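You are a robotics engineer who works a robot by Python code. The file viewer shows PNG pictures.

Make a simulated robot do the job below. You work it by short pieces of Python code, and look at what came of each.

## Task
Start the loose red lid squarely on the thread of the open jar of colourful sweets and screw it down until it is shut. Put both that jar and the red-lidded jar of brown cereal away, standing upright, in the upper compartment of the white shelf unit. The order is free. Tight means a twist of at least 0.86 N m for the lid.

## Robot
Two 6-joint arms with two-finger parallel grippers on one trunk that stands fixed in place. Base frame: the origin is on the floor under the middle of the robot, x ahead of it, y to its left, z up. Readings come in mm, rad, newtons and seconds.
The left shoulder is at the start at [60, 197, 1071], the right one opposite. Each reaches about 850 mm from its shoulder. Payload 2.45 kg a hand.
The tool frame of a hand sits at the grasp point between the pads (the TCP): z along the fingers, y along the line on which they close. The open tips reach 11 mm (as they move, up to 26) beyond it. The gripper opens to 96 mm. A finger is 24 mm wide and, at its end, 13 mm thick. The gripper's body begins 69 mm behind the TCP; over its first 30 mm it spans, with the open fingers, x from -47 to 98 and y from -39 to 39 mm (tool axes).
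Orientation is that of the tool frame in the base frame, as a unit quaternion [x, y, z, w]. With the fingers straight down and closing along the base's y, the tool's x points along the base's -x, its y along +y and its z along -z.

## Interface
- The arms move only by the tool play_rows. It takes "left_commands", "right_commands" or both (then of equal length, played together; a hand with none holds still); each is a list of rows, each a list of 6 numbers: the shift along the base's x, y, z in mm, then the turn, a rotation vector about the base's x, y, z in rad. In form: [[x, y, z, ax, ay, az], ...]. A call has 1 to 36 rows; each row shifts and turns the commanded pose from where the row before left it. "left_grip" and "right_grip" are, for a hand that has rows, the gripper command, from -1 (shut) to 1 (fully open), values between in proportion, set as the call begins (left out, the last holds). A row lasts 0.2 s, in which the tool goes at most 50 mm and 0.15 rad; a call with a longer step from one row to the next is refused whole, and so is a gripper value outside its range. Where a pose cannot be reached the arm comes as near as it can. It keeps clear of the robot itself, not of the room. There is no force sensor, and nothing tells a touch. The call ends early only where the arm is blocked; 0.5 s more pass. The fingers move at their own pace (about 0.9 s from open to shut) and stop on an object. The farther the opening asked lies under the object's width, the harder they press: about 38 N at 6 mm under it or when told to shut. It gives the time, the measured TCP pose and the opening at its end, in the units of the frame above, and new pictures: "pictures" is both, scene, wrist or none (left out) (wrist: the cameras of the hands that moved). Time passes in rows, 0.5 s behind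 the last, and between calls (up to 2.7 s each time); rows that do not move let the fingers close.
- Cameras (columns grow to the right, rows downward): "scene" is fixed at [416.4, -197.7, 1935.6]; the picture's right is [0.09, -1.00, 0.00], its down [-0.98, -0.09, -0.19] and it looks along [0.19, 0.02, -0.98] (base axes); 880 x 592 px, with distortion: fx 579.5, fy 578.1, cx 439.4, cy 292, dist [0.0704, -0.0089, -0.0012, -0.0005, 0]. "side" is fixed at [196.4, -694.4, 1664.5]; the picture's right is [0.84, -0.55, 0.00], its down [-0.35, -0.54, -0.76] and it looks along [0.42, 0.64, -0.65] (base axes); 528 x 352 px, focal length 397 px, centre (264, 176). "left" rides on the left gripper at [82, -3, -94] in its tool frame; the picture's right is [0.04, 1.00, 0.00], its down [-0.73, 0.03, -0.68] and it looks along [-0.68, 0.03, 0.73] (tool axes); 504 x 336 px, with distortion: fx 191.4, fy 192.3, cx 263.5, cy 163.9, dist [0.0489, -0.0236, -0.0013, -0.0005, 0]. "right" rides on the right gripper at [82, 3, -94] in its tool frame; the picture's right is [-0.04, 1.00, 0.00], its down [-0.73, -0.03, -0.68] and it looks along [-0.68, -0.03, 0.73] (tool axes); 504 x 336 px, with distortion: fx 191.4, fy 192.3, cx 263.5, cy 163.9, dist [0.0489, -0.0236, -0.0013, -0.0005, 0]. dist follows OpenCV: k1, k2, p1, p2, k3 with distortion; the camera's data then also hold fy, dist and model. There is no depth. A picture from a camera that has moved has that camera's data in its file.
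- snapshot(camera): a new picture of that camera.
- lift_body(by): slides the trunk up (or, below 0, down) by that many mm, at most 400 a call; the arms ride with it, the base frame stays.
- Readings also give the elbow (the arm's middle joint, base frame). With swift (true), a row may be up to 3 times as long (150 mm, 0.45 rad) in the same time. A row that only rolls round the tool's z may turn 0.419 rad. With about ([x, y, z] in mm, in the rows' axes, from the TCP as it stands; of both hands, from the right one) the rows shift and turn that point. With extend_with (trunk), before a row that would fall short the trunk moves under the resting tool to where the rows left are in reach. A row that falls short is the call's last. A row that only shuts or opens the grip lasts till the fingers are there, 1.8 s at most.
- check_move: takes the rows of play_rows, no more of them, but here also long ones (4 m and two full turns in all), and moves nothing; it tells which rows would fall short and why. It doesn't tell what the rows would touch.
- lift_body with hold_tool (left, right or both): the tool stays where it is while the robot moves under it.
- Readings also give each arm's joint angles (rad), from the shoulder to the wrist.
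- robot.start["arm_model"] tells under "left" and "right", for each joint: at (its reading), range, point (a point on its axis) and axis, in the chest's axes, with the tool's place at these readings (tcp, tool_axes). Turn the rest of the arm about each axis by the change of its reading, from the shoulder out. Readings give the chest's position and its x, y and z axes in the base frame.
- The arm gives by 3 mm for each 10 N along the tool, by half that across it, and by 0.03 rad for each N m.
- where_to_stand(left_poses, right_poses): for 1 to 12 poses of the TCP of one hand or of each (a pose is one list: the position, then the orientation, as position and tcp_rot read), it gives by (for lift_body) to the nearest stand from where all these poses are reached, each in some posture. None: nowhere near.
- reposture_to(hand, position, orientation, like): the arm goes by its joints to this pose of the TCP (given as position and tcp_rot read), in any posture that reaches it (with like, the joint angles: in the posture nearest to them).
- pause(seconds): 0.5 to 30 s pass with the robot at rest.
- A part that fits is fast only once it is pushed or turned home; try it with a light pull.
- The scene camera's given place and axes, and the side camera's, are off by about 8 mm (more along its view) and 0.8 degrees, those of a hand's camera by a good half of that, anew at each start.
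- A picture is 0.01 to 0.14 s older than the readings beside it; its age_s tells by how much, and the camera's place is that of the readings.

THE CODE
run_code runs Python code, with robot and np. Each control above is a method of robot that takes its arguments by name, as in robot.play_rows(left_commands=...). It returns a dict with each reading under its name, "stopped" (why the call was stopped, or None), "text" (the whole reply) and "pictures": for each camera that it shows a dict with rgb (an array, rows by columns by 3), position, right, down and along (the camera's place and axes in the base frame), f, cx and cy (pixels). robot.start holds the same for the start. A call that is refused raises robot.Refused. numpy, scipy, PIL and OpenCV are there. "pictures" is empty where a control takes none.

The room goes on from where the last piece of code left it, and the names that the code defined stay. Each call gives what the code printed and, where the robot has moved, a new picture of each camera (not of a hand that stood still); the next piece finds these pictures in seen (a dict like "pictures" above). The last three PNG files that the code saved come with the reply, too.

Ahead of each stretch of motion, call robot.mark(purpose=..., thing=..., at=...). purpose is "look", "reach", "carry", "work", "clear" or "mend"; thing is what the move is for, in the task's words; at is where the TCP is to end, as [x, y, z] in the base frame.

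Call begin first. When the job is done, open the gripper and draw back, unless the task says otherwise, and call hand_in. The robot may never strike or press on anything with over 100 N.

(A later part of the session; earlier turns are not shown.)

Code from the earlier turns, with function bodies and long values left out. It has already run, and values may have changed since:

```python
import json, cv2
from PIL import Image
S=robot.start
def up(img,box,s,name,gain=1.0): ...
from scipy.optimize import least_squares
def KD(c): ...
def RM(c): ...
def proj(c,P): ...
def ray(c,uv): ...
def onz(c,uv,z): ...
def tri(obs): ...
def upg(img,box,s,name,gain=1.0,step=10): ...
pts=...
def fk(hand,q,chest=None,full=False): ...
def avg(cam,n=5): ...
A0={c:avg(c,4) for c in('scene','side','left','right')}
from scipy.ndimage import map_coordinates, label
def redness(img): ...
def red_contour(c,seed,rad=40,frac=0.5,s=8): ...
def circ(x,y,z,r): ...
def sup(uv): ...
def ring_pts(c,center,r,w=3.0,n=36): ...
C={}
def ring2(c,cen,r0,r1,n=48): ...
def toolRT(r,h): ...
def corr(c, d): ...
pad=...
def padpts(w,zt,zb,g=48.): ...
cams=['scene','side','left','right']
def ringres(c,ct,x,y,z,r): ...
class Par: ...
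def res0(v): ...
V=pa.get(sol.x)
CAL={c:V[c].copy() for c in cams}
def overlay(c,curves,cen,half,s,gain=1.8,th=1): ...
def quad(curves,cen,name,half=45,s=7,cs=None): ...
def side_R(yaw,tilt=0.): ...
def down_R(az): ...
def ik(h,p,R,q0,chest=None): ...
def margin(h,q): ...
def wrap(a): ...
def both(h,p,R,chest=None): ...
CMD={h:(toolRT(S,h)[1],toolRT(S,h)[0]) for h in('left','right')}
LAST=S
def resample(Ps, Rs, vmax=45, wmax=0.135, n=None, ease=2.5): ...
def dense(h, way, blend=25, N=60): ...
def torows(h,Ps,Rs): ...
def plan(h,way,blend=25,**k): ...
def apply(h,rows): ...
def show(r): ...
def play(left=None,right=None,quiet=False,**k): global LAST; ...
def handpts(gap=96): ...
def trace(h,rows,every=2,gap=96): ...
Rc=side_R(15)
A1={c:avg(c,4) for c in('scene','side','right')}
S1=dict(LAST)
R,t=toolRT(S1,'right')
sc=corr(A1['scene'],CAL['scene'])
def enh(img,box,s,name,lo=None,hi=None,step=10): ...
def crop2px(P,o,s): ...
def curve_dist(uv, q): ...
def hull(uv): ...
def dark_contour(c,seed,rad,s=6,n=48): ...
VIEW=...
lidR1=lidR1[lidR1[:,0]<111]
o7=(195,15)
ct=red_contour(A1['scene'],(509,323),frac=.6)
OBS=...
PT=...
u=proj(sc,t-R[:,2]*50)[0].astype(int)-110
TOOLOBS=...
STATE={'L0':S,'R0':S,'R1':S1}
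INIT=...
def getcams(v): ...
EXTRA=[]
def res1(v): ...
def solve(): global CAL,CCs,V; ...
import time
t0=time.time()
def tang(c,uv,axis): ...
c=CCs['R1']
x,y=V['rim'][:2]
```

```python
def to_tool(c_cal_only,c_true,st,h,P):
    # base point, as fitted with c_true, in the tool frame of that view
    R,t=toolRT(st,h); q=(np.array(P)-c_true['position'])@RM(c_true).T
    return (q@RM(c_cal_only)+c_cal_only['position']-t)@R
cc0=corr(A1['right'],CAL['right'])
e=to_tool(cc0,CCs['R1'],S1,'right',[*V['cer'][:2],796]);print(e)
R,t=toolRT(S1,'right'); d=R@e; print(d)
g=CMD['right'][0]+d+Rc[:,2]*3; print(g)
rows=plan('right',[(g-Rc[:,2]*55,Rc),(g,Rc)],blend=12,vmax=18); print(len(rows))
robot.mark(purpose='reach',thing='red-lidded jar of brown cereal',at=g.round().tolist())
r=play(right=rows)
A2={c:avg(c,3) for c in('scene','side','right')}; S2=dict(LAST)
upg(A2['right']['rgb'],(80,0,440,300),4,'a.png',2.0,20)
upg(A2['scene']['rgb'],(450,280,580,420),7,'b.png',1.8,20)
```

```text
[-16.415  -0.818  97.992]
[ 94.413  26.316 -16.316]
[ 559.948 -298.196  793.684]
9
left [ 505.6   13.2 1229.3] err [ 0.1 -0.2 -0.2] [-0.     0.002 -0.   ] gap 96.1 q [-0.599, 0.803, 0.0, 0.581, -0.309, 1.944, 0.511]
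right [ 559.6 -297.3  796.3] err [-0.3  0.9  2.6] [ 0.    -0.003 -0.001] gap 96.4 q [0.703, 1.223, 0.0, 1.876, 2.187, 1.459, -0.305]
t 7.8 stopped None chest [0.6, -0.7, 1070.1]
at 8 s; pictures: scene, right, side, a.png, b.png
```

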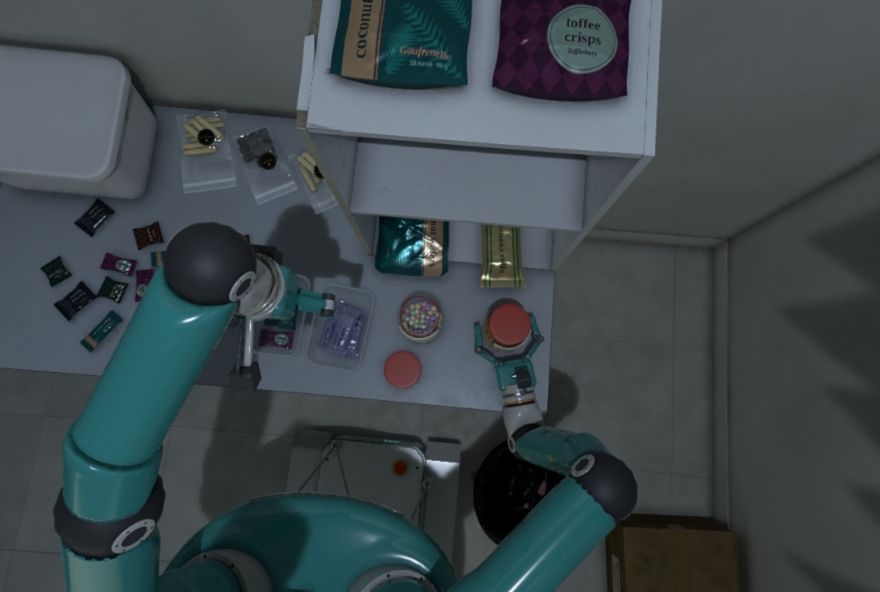

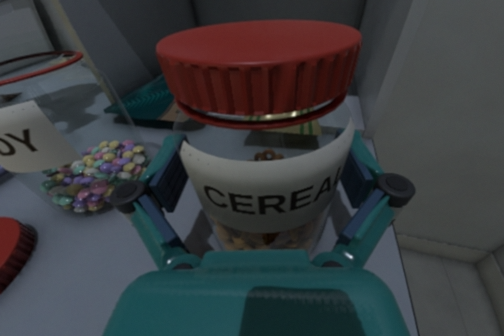

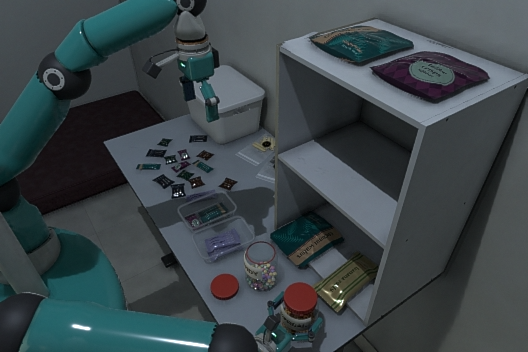

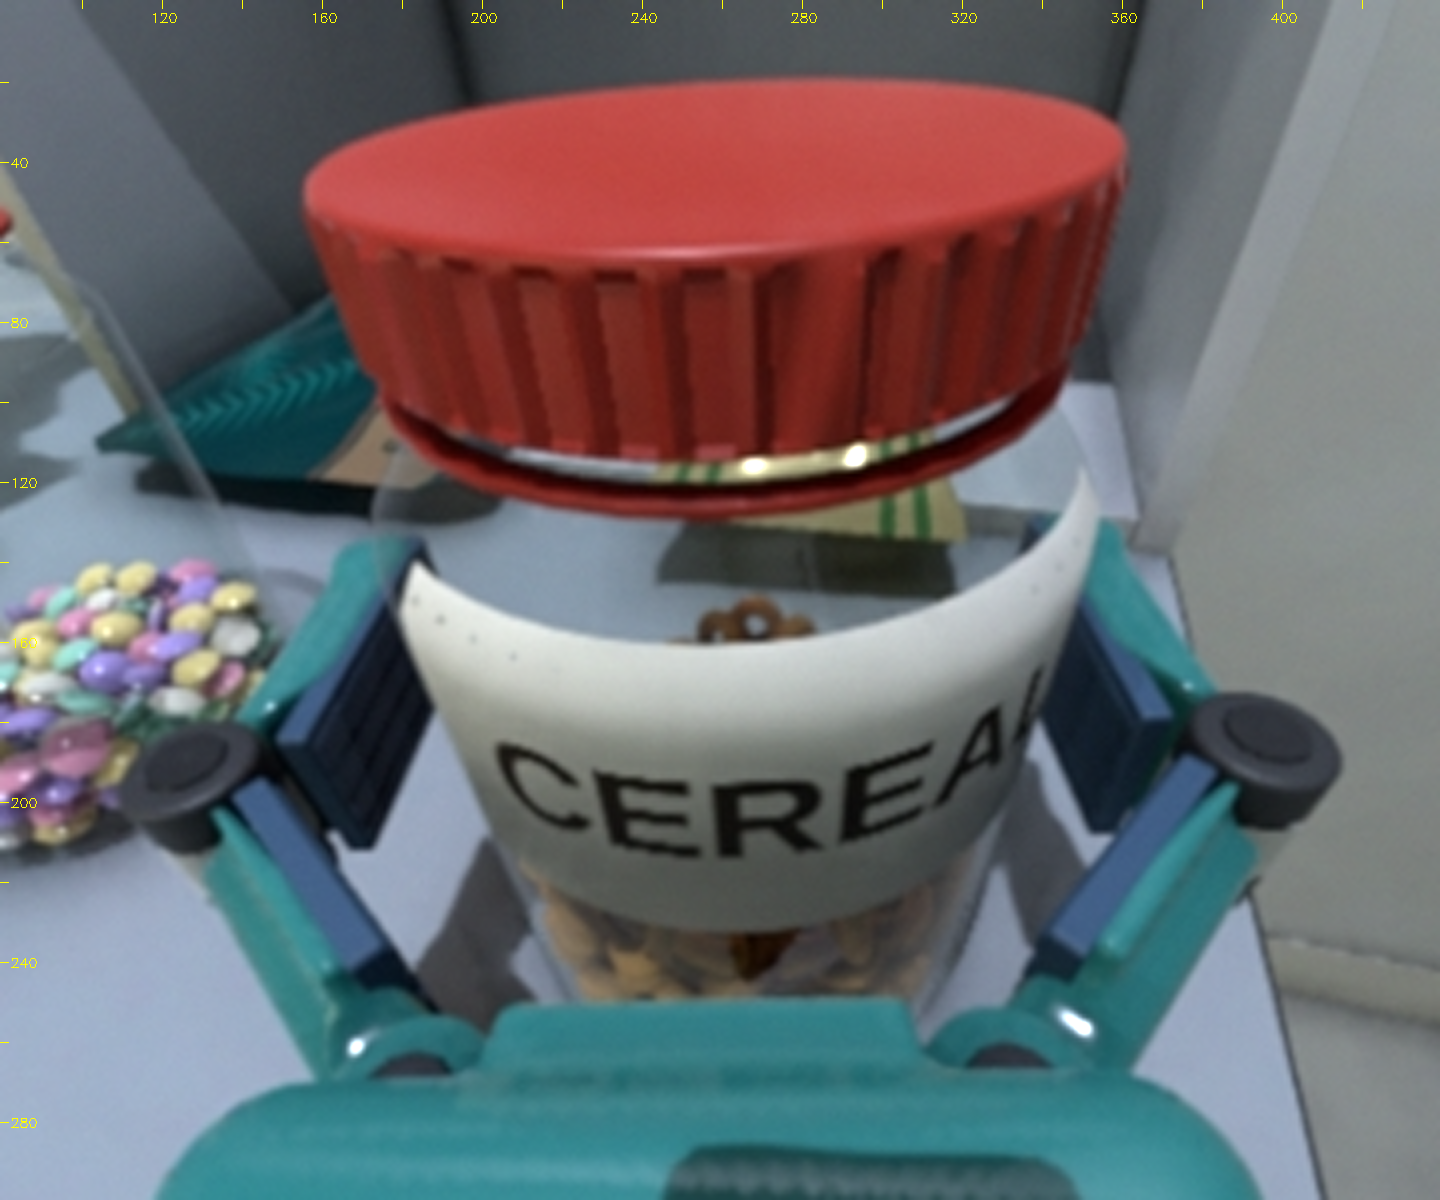

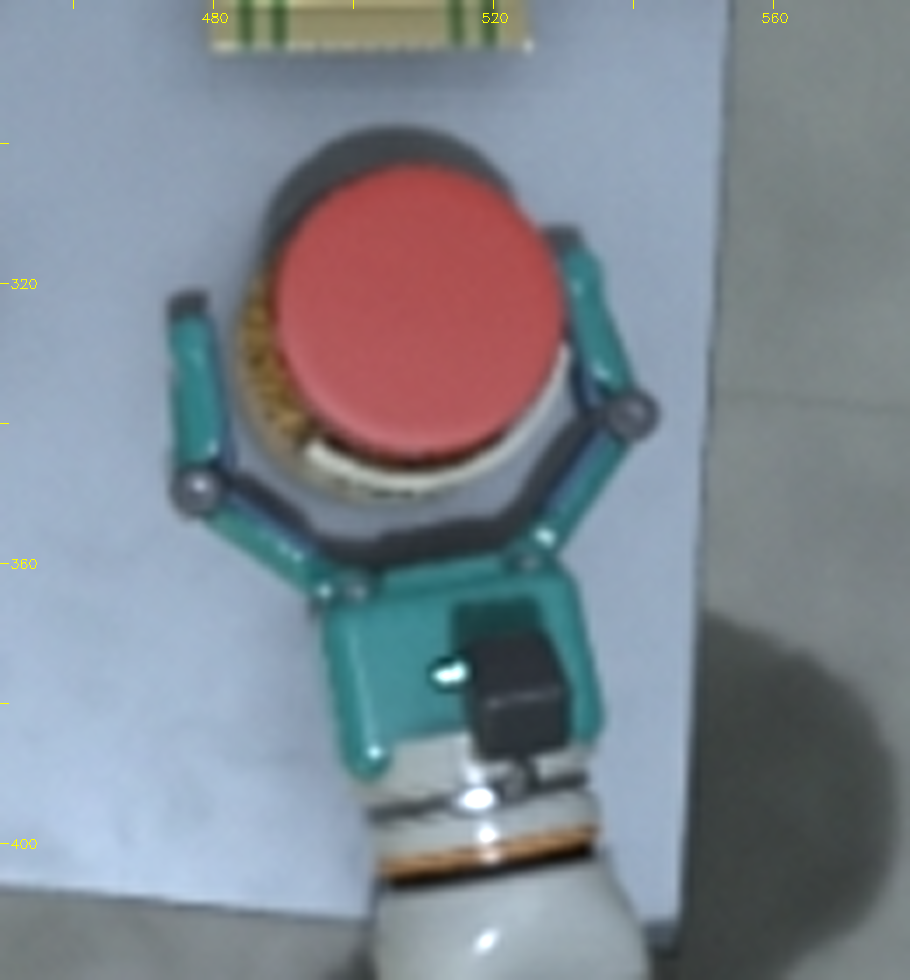

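```python
r=play(right=[[0.]*6],right_grip=-1,pictures='wrist')
Gc=r['pictures']['right']; SG=dict(LAST)
g0=CMD['right'][0].copy()
rows=plan('right',[(g0+[0,0,60],Rc),([575,-300,1060],Rc),([600,-305,1118],Rc)],blend=40,vmax=42)
trace('right',rows,2,88)
print(robot.check_move(right_commands=rows)['text'])
if 80<r['right_finger_gap']<92:
    robot.mark(purpose='carry',thing='red-lidded jar of brown cereal',at=[790,-275,1093])
    r=play(right=rows)
    A3={c:avg(c,3) for c in('scene','side','right')}; S3=dict(LAST)
    upg(A3['right']['rgb'],(0,0,504,336),3,'a.png',2.0,20)
    upg(A3['side']['rgb'],(180,80,440,300),5,'b.png',1.8,20)
```

```text
left [ 505.4   13.3 1229.3] err [-0.1 -0.1 -0.2] [-0.     0.002 -0.   ] gap 96.1 q [-0.599, 0.803, 0.0, 0.581, -0.309, 1.944, 0.511]
right [ 560.3 -297.8  796.2] err [0.4 0.4 2.5] [-0.     0.003 -0.001] gap 86.3 q [0.705, 1.223, 0.0, 1.876, 2.185, 1.459, -0.304]
t 8.9 stopped None chest [0.5, -0.6, 1070.1]
0 [ 560. -298.  801.] z [0.97 0.26 0.  ] [ 0.7   1.21  1.88  2.19  1.46 -0.3 ] m0.55 dq0.01 e0.000 box [ 335. -394.  754.] [ 585. -240.  911.]
2 [ 561. -298.  863.] z [0.97 0.26 0.  ] [ 0.65  1.04  2.03  2.23  1.44 -0.28] m0.53 dq0.11 e0.000 box [ 336. -394.  816.] [ 586. -240.  973.]
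4 [ 566. -299.  939.] z [0.97 0.26 0.  ] [ 0.59  0.81  2.16  2.29  1.37 -0.21] m0.41 dq0.11 e0.000 box [ 341. -395.  892.] [ 592. -241. 1049.]
6 [ 572. -300. 1015.] z [0.97 0.26 0.  ] [ 0.52  0.59  2.22  2.33  1.24 -0.1 ] m0.35 dq0.11 e0.000 box [ 347. -396.  968.] [ 597. -242. 1125.]
8 [ 588. -303. 1090.] z [0.97 0.26 0.  ] [0.44 0.4  2.17 2.34 1.06 0.06] m0.39 dq0.10 e0.000 box [ 363. -399. 1043.] [ 613. -245. 1200.]
10 [ 600. -305. 1118.] z [0.97 0.26 0.  ] [0.4  0.36 2.12 2.33 0.97 0.13] m0.45 dq0.02 e0.000 box [ 375. -401. 1071.] [ 625. -247. 1228.]
every row is in reach
left [ 505.5   13.1 1229.3] err [ 0.  -0.3 -0.2] [-0.     0.002 -0.   ] gap 96.1 q [-0.599, 0.803, 0.0, 0.581, -0.309, 1.944, 0.511]
right [ 600.5 -304.8 1120.8] err [0.5 0.2 2.8] [-0.     0.    -0.001] gap 0.4 q [0.394, 0.342, 0.0, 2.121, 2.332, 0.965, 0.136]
t 11.6 stopped None chest [0.6, -0.8, 1070.1]
at 12 s; pictures: scene, right, side, a.png, b.png
```

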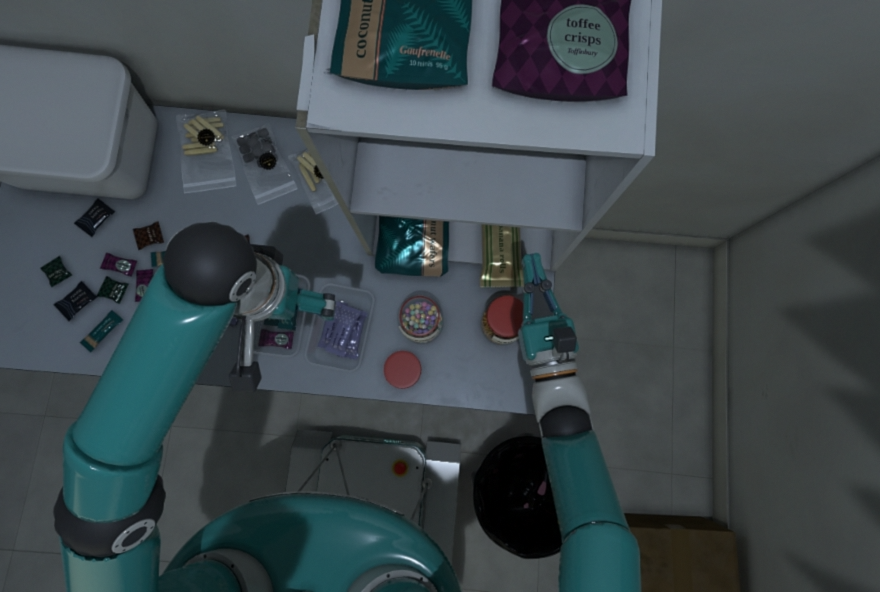

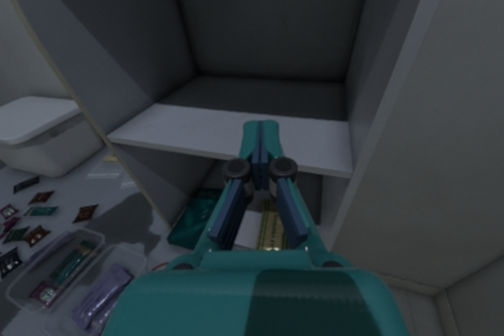

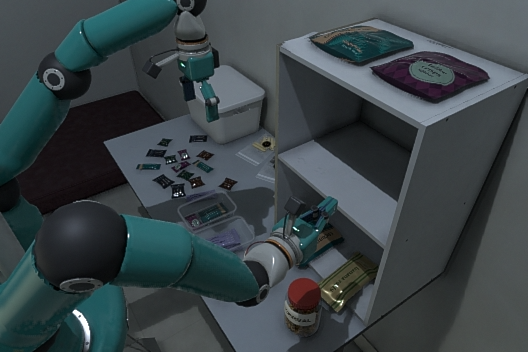

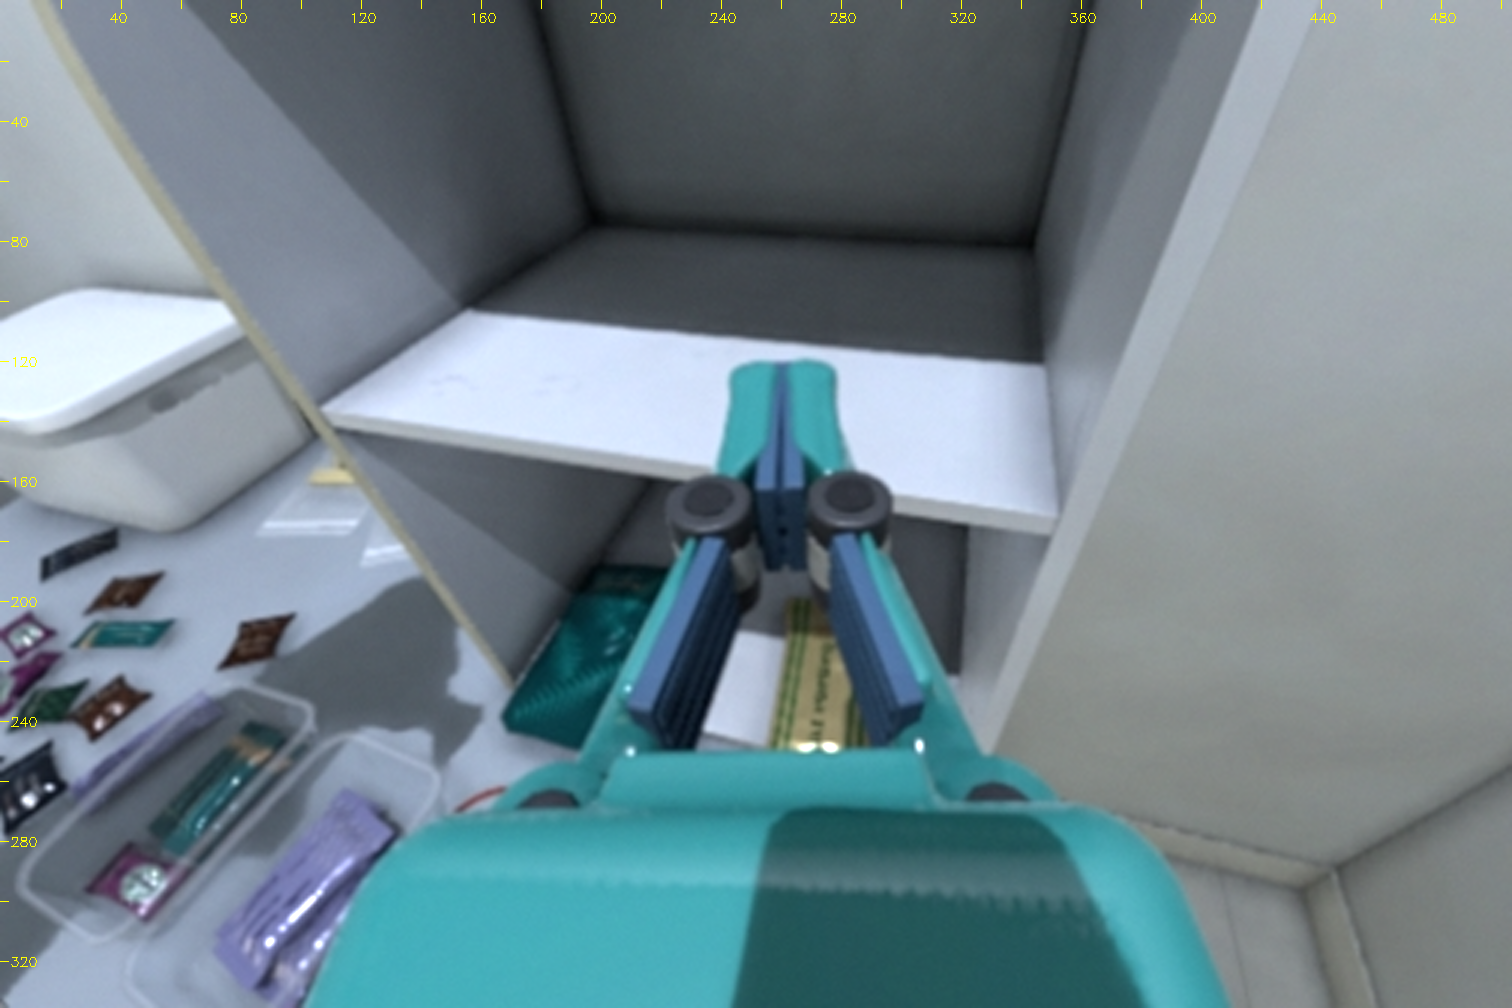

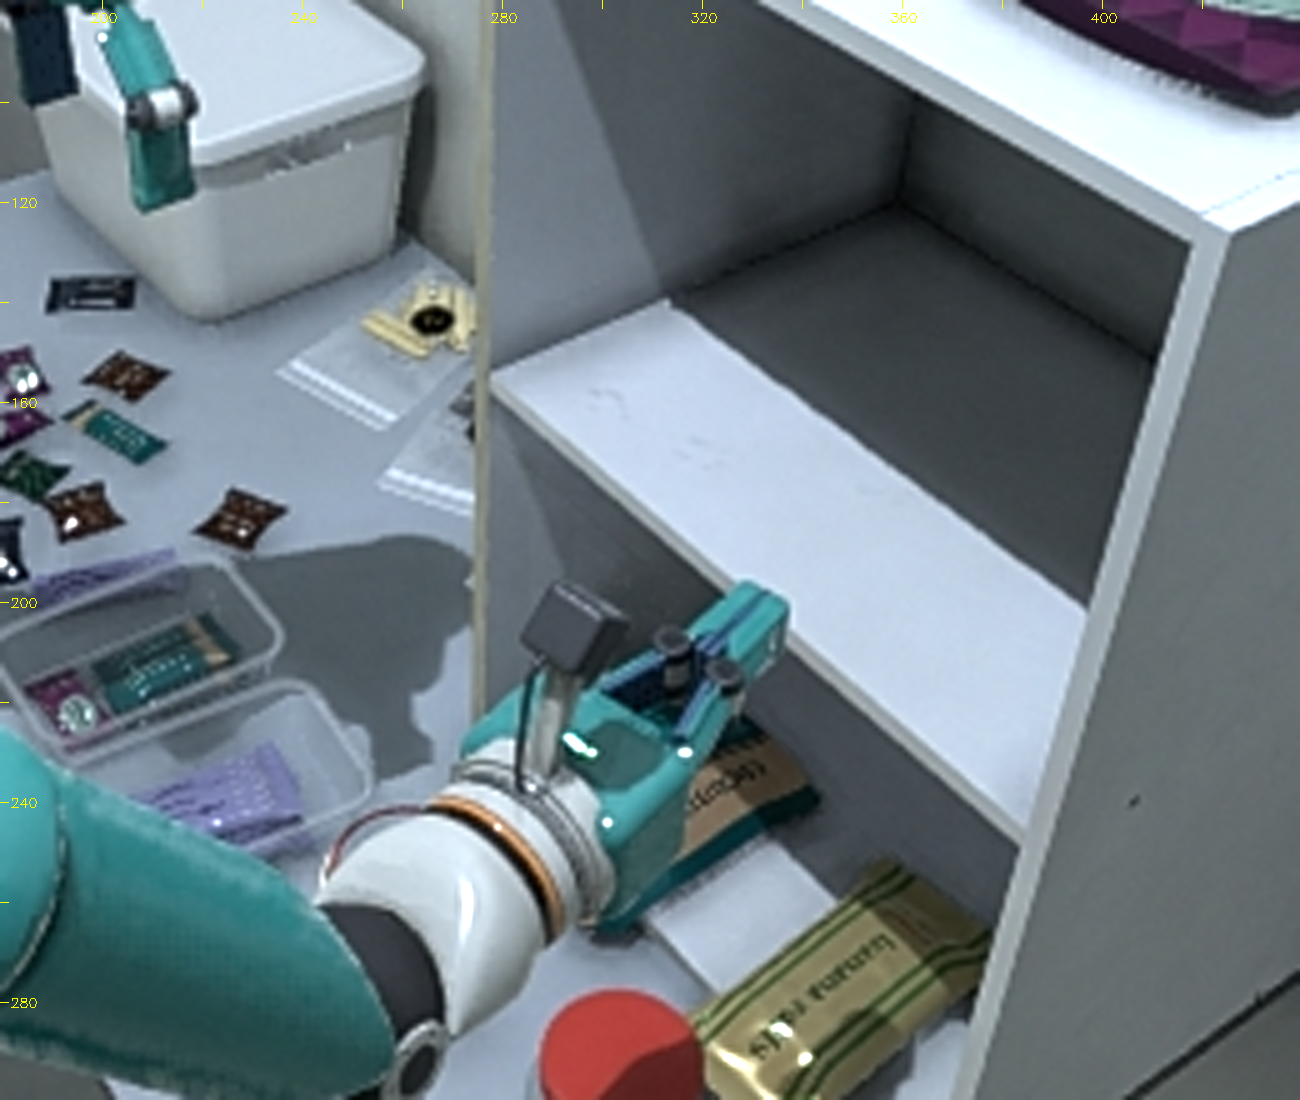

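```python
upg(Gc['rgb'],(80,0,440,300),4,'a.png',2.0,20)
upg(A3['scene']['rgb'],(440,230,600,420),6,'b.png',1.8,20)
upg(A3['side']['rgb'],(240,250,380,352),8,'c.png',1.8,20)
print(Gc['age_s'],SG['text'])
```

```text
0.042 time_s: 8.9
left_position: [505.4, 13.3, 1229.3]
left_tcp_rot: [0.0, 1.0, -0.001, -0.001]
left_finger_gap: 96.1
left_joint angles: [-0.599, 0.803, 0.0, 0.581, -0.309, 1.944, 0.511]
left_elbow: [277.9, 128.3, 1319.2]
right_position: [560.3, -297.8, 796.2]
right_tcp_rot: [0.702, 0.092, 0.7, -0.092]
right_finger_gap: 86.3
right_joint angles: [0.705, 1.223, 0.0, 1.876, 2.185, 1.459, -0.304]
right_elbow: [307.9, -424.7, 1072.7]
right joints allow a turn about the tool's z of: [3.316, -2.618]
trunk travel left (down, up): [-546.0, 44.0]
chest position: [0.5, -0.6, 1070.1]
chest axes: [[1.0, 0.0, -0.0005], [0.0, 1.0, -0.0001], [0.0005, 0.0001, 1.0]]
at 12 s; pictures: a.png, b.png, c.png
```

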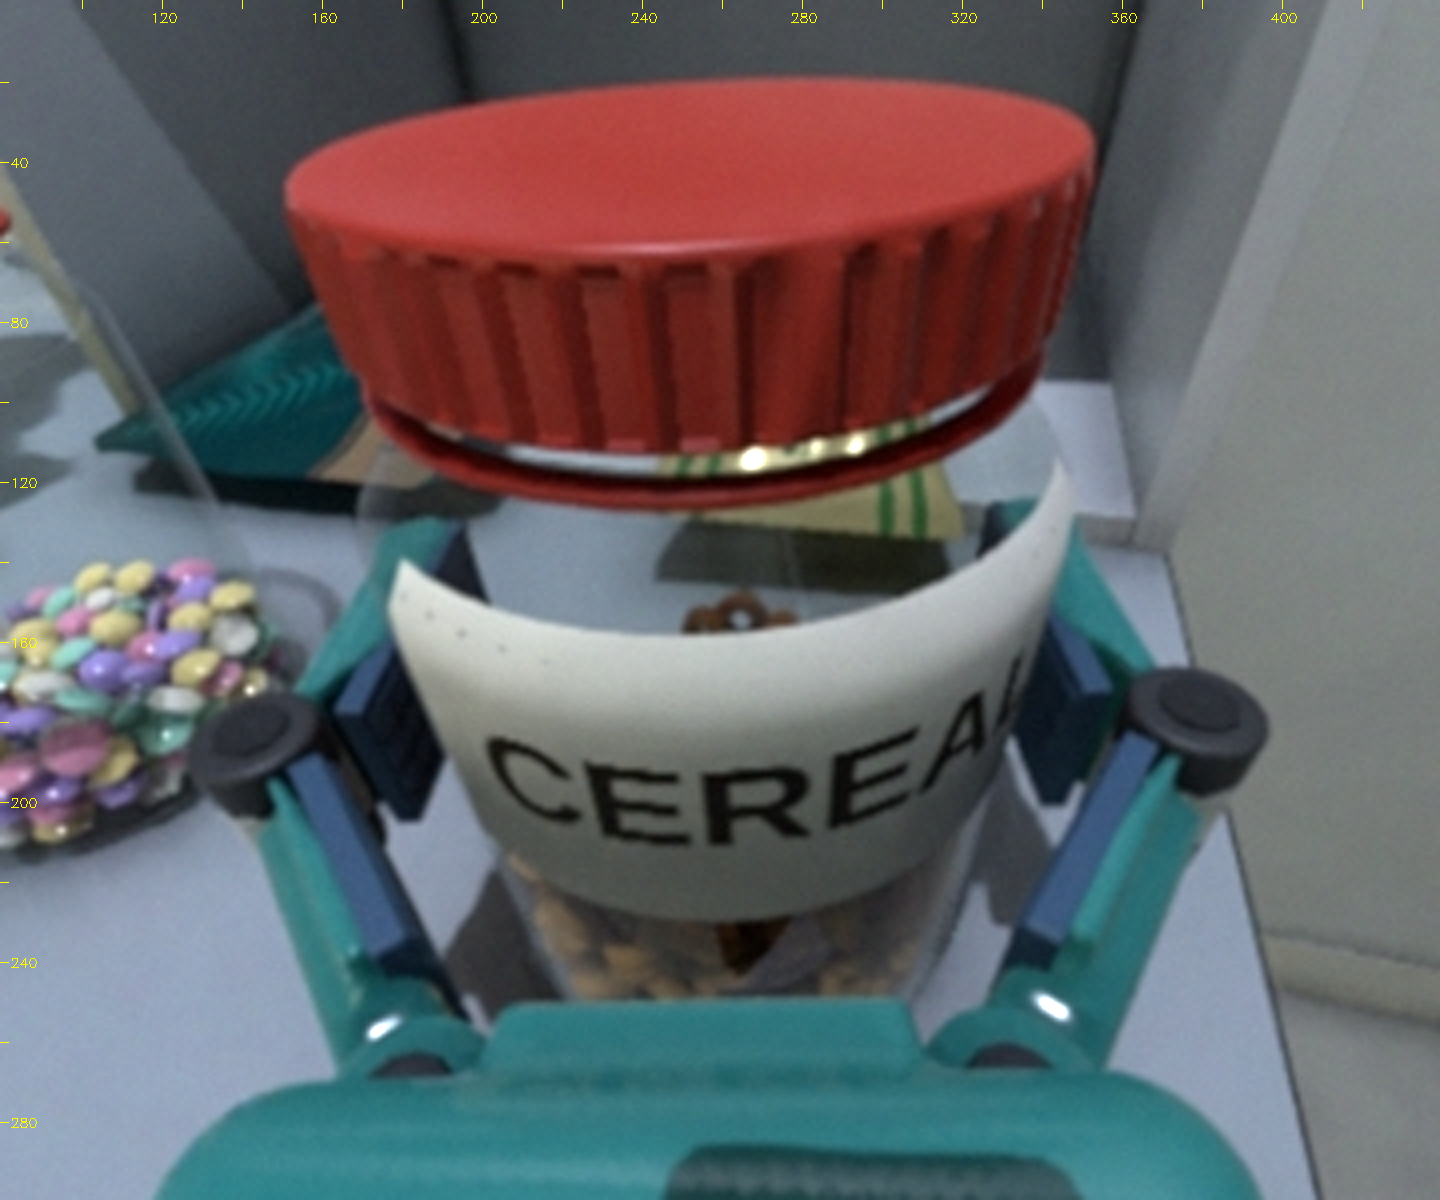

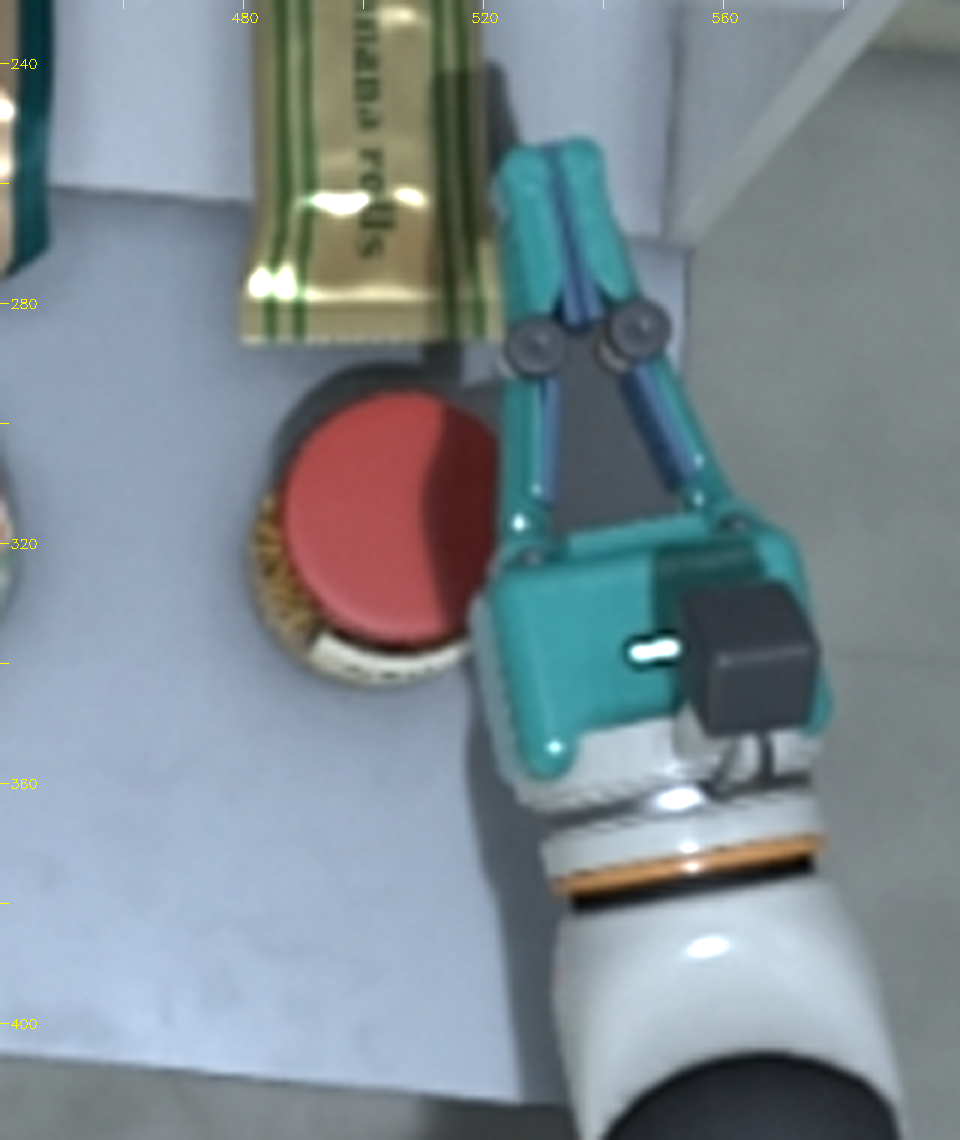

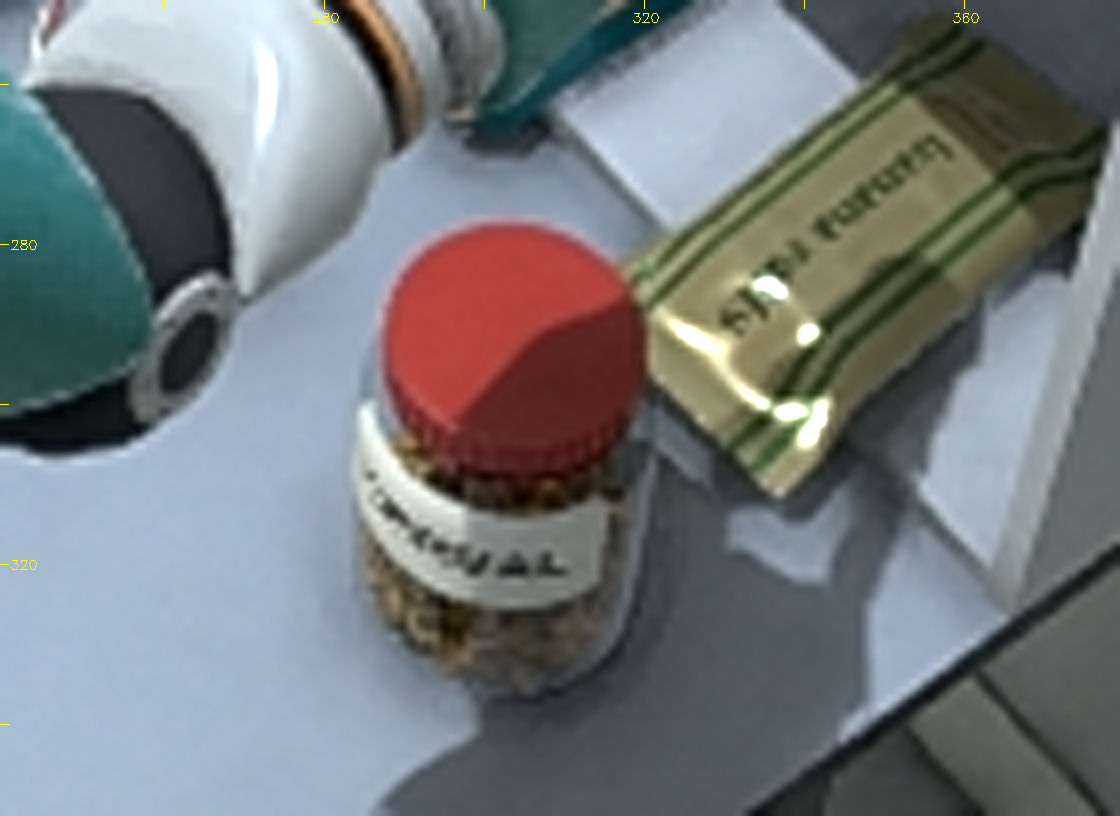

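```python
def camtool(c,st,h):
    c=corr(c,CAL[h]);R,t=toolRT(st,h);o=dict(c);o['position']=(c['position']-t)@R
    for k in('right','down','along'): o[k]=np.array(c[k])@R
    return o
def onx(c,uv,x):
    d=ray(c,uv);o=c['position'];return o+d*((x-o[0])/d[:,0])[:,None]
ct=camtool(Gc,SG,'right');print(ct['position'])
o4=(80,0)
print('closed near',onx(ct,crop2px([(462,521),(362,718),(987,507),(1085,697)],o4,4),10.7))
print('closed far',onx(ct,crop2px([(418,820),(1043,804)],o4,4),-10.7))
print('knuckle',onx(ct,crop2px([(250,733),(1202,704)],o4,4),13))
print('open near',onx(ct,crop2px([(422,541),(306,745),(1030,521),(1141,722)],o4,4),10.7))
print('open far',onx(ct,crop2px([(371,847),(1094,830)],o4,4),-10.7))
print('knuckle',onx(ct,crop2px([(186,761),(1266,730)],o4,4),13))
def fitlid(views,x0,fix=None):
    def f(v):
        v=np.array(v); 
        if fix: 
            for i,a in fix.items(): v[i]=a
        return np.concatenate([curve_dist(proj(c,circ(*v)),q) for c,q in views])
    s=least_squares(f,x0,loss='soft_l1');v=s.x.copy()
    if fix:
        for i,a in fix.items(): v[i]=a
    return v,np.sqrt(np.mean(s.fun**2))
top_open=crop2px([(304,195),(340,155),(450,115),(600,90),(800,78),(980,87),(1090,113),(1128,148),(1090,188),(980,222),(800,250),(620,256),(450,246),(340,222)],o4,4)
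top_cl=crop2px([(286,192),(325,152),(430,113),(580,88),(780,77),(950,86),(1060,112),(1095,146),(1060,185),(950,218),(780,245),(600,251),(430,241),(322,218)],o4,4)
for nm,c,st,q in(('open',A2['right'],S2,top_open),('closed',Gc,SG,top_cl)):
    v,e=fitlid([(corr(c,CAL['right']),q)],[556,-299,861,37.8],{3:37.8});R,t=toolRT(st,'right');print(nm,v,e,(v[:3]-t)@R)
q=crop2px([(282,515),(300,450),(350,403),(405,390),(470,412),(300,585),(345,628),(400,642),(460,628)],(440,230),6)
print(fitlid([(CCs['scene'],q)],[570,-290,860.7,38.5],{2:860.7,3:38.5}))
```

```text
[ 78.638   5.167 -91.684]
closed near [[ 10.7   -43.402  18.309]
 [ 10.7   -43.744 -26.314]
 [ 10.7    43.158  17.822]
 [ 10.7    44.67  -25.593]]
closed far [[-10.7   -43.707 -25.995]
 [-10.7    44.621 -25.353]]
knuckle [[ 13.    -54.407 -30.511]
 [ 13.     55.861 -29.354]]
open near [[ 10.7   -48.317  12.617]
 [ 10.7   -48.836 -30.523]
 [ 10.7    48.79   13.271]
 [ 10.7    49.634 -29.831]]
open far [[-10.7   -48.818 -30.306]
 [-10.7    50.089 -29.742]]
knuckle [[ 13.    -59.672 -34.567]
 [ 13.     60.859 -33.479]]
open [ 559.018 -299.426  860.564   37.8  ] 0.5872826711153308 [64.266  1.927 -0.93 ]
closed [ 561.071 -297.617  860.771   37.8  ] 0.7652713833199623 [64.573 -0.001  0.611]
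(array([ 571.215, -294.149,  860.7  ,   38.5  ]), np.float64(0.396209328847568))
at 12 s; pictures: none, as the robot has not moved
```

```python
J=np.array([574.0,-294.8,792.])
pre=J-Rc[:,2]*72
rows=plan('right',[([505,-314,930],Rc),(pre,Rc)],blend=50,vmax=45)
trace('right',rows,2)
robot.mark(purpose='mend',thing='red-lidded jar of brown cereal',at=J.round().tolist())
r=play(right=rows,right_grip=1)
A4={c:avg(c,3) for c in('scene','right')}; S4=dict(LAST)
c=corr(A4['right'],CAL['right'])
upg(A4['right']['rgb'],(160,0,380,220),6,'a.png',2.0,20)
```

```text
0 [ 596. -305. 1111.] z [0.97 0.26 0.  ] [0.41 0.36 2.13 2.33 1.   0.11] m0.43 dq0.03 e0.000 box [ 372. -401. 1064.] [ 623. -244. 1221.]
2 [ 567. -308. 1053.] z [0.97 0.26 0.  ] [ 0.51  0.47  2.24  2.31  1.17 -0.02] m0.33 dq0.11 e0.000 box [ 342. -404. 1006.] [ 594. -246. 1163.]
4 [ 531. -312.  981.] z [0.97 0.26 0.  ] [ 0.64  0.64  2.3   2.23  1.36 -0.18] m0.27 dq0.09 e0.000 box [ 306. -408.  934.] [ 557. -250. 1091.]
6 [ 506. -314.  905.] z [0.97 0.26 0.  ] [ 0.76  0.88  2.25  2.14  1.47 -0.33] m0.32 dq0.12 e0.000 box [ 282. -410.  858.] [ 533. -252. 1015.]
8 [ 505. -314.  824.] z [0.97 0.26 0.  ] [ 0.82  1.12  2.07  2.08  1.51 -0.38] m0.49 dq0.12 e0.000 box [ 280. -410.  777.] [ 531. -252.  934.]
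10 [ 504. -313.  792.] z [0.97 0.26 0.  ] [ 0.84  1.22  1.98  2.06  1.51 -0.39] m0.50 dq0.02 e0.000 box [ 280. -410.  745.] [ 531. -252.  902.]
left [ 505.5   13.1 1229.4] err [ 0.  -0.3 -0.1] [-0.     0.002 -0.   ] gap 96.1 q [-0.599, 0.803, 0.0, 0.581, -0.309, 1.944, 0.511]
right [ 504.6 -310.6  794.4] err [0.1 2.8 2.4] [-0.     0.001 -0.004] gap 95.6 q [0.838, 1.203, 0.0, 2.0, 2.063, 1.51, -0.393]
t 14.2 stopped None chest [0.5, -0.8, 1070.1]
at 14 s; pictures: scene, right, side, a.png
```

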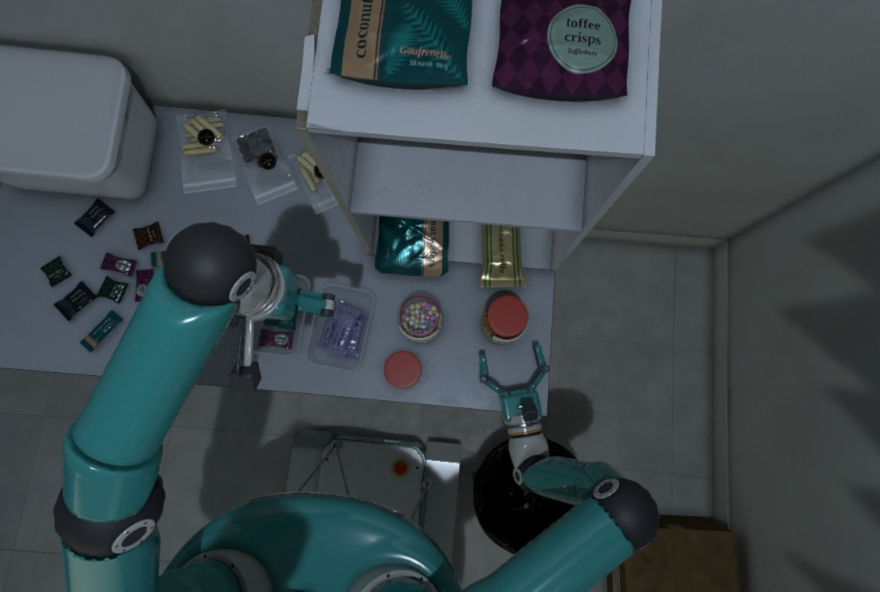

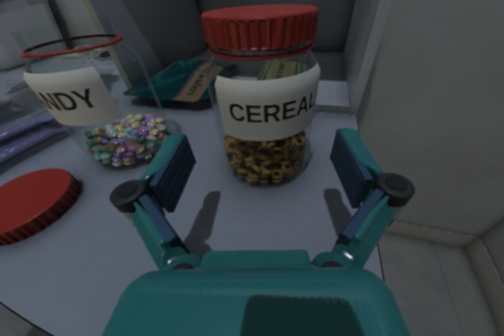

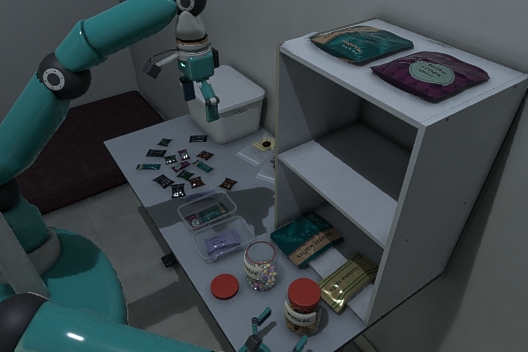

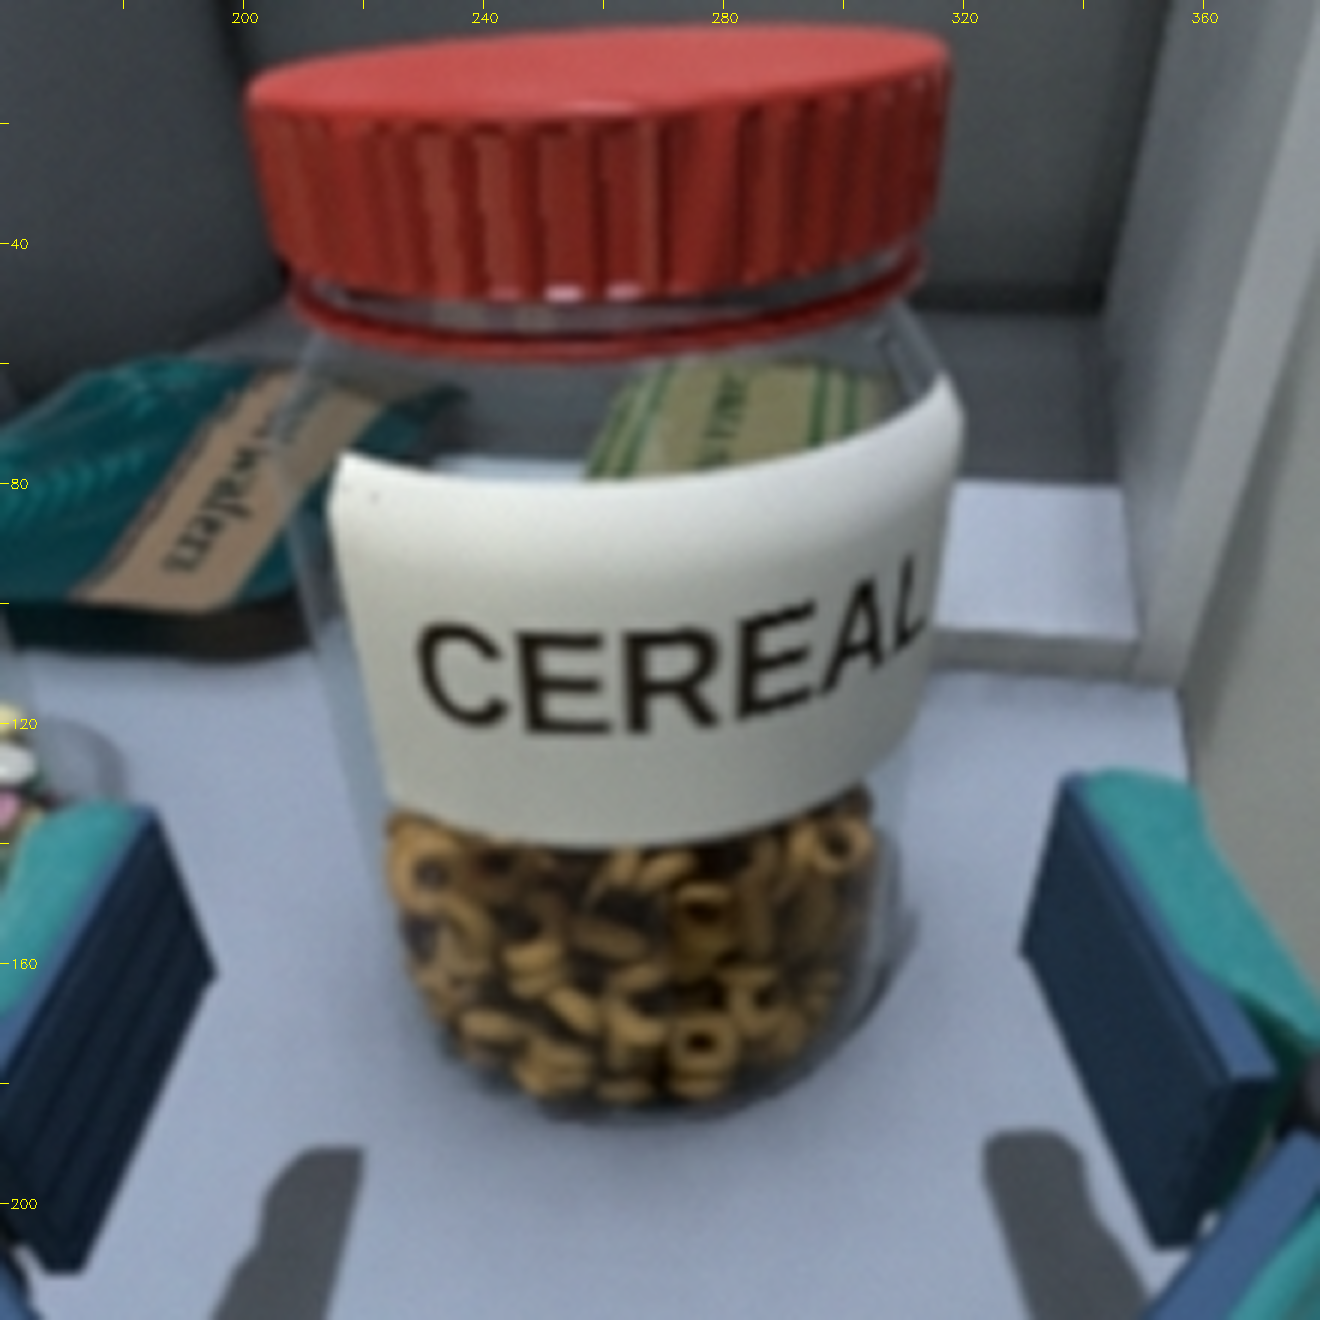

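```python
o6=(160,0)
qt=crop2px([(245,97),(275,72),(400,45),(600,27),(780,22),(900,28),(950,50),(900,77),(780,95),(600,110),(420,117),(290,112)],o6,6)
qb=crop2px([(300,262),(400,291),(540,301),(680,296),(800,277),(900,245)],o6,6)
def fitlid2(c,qt,qb,x0,r=37.8,rb=38.3,h=14.2):
    s=least_squares(lambda v:np.r_[curve_dist(proj(c,circ(v[0],v[1],v[2],r)),qt),curve_dist(proj(c,circ(v[0],v[1],v[2]-h,rb)),qb)],x0,loss='soft_l1');return s.x,np.sqrt(np.mean(s.fun**2))
v,e=fitlid2(c,qt,qb,[574,-294,861]);R,t=toolRT(S4,'right');print(v,e,(v-t)@R,(v-CMD['right'][0])@Rc)
print(tang(c,crop2px([(285,540),(335,750),(965,420),(932,640)],o6,6),v))
print(A4['right']['position'],t+R@[82,3,-94], seen['right']['position'])
print(robot.snapshot(camera='right')['text'])
```

```text
[ 574.606 -295.432  859.888] 0.8206535144374396 [65.589  3.184 71.467] [67.888  0.767 72.422]
[[-44.899 814.793]
 [-45.021 783.902]
 [ 45.087 825.399]
 [ 45.289 797.054]]
[ 415.1 -340.3  876.7] [ 414.592 -337.47   876.531] [ 415.1 -340.3  876.7]
taken
at 14 s; pictures: none, as the robot has not moved
```

```python
g=np.array([574.6,-295.9,790.])+Rc[:,2]*6
robot.mark(purpose='mend',thing='red-lidded jar of brown cereal',at=g.round().tolist())
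r=play(right=plan('right',[(g,Rc)],vmax=18))
r=play(right=[[0.]*6],right_grip=-1,pictures='wrist'); Gc2=r['pictures']['right']; SG2=dict(LAST); g0=g.copy()
robot.mark(purpose='carry',thing='red-lidded jar of brown cereal',at=[790,-275,1090])
r=play(right=plan('right',[(g+[0,0,15],Rc)],vmax=6,ease=1.5),pictures='wrist'); Gc3=r['pictures']['right']
Gc4=robot.snapshot(camera='right')['pictures']['right']
upg(np.vstack([Gc2['rgb'][:260,100:420],Gc4['rgb'][:260,100:420]]),(0,0,320,520),3,'a.png',2.0,20)
```

```text
left [ 505.6   13.1 1229.3] err [ 0.1 -0.3 -0.2] [-0.     0.002 -0.   ] gap 96.1 q [-0.599, 0.803, 0.0, 0.581, -0.309, 1.944, 0.511]
right [ 578.6 -294.   792.3] err [-1.8  0.3  2.3] [ 0.001  0.003 -0.002] gap 95.6 q [0.665, 1.243, 0.0, 1.815, 2.225, 1.429, -0.272]
t 16.0 stopped None chest [0.6, -0.8, 1070.1]
left [ 505.6   13.2 1229.3] err [ 0.1 -0.2 -0.2] [-0.     0.002 -0.   ] gap 96.1 q [-0.599, 0.803, 0.0, 0.581, -0.309, 1.944, 0.511]
right [ 580.4 -292.7  792.2] err [0.  1.6 2.2] [-0.001  0.006 -0.001] gap 85.9 q [0.661, 1.241, 0.0, 1.819, 2.229, 1.428, -0.272]
t 17.3 stopped None chest [0.7, -0.8, 1070.1]
left [ 505.7   13.1 1229.2] err [ 0.2 -0.3 -0.3] [-0.     0.002 -0.   ] gap 96.1 q [-0.599, 0.803, 0.0, 0.581, -0.309, 1.944, 0.511]
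right [ 580.4 -292.9  806.9] err [0.  1.4 1.9] [-0.001  0.004 -0.001] gap 85.9 q [0.653, 1.199, 0.0, 1.857, 2.239, 1.426, -0.272]
t 18.5 stopped None chest [0.8, -0.8, 1070.1]
at 18 s; pictures: scene, right, side, a.png
```

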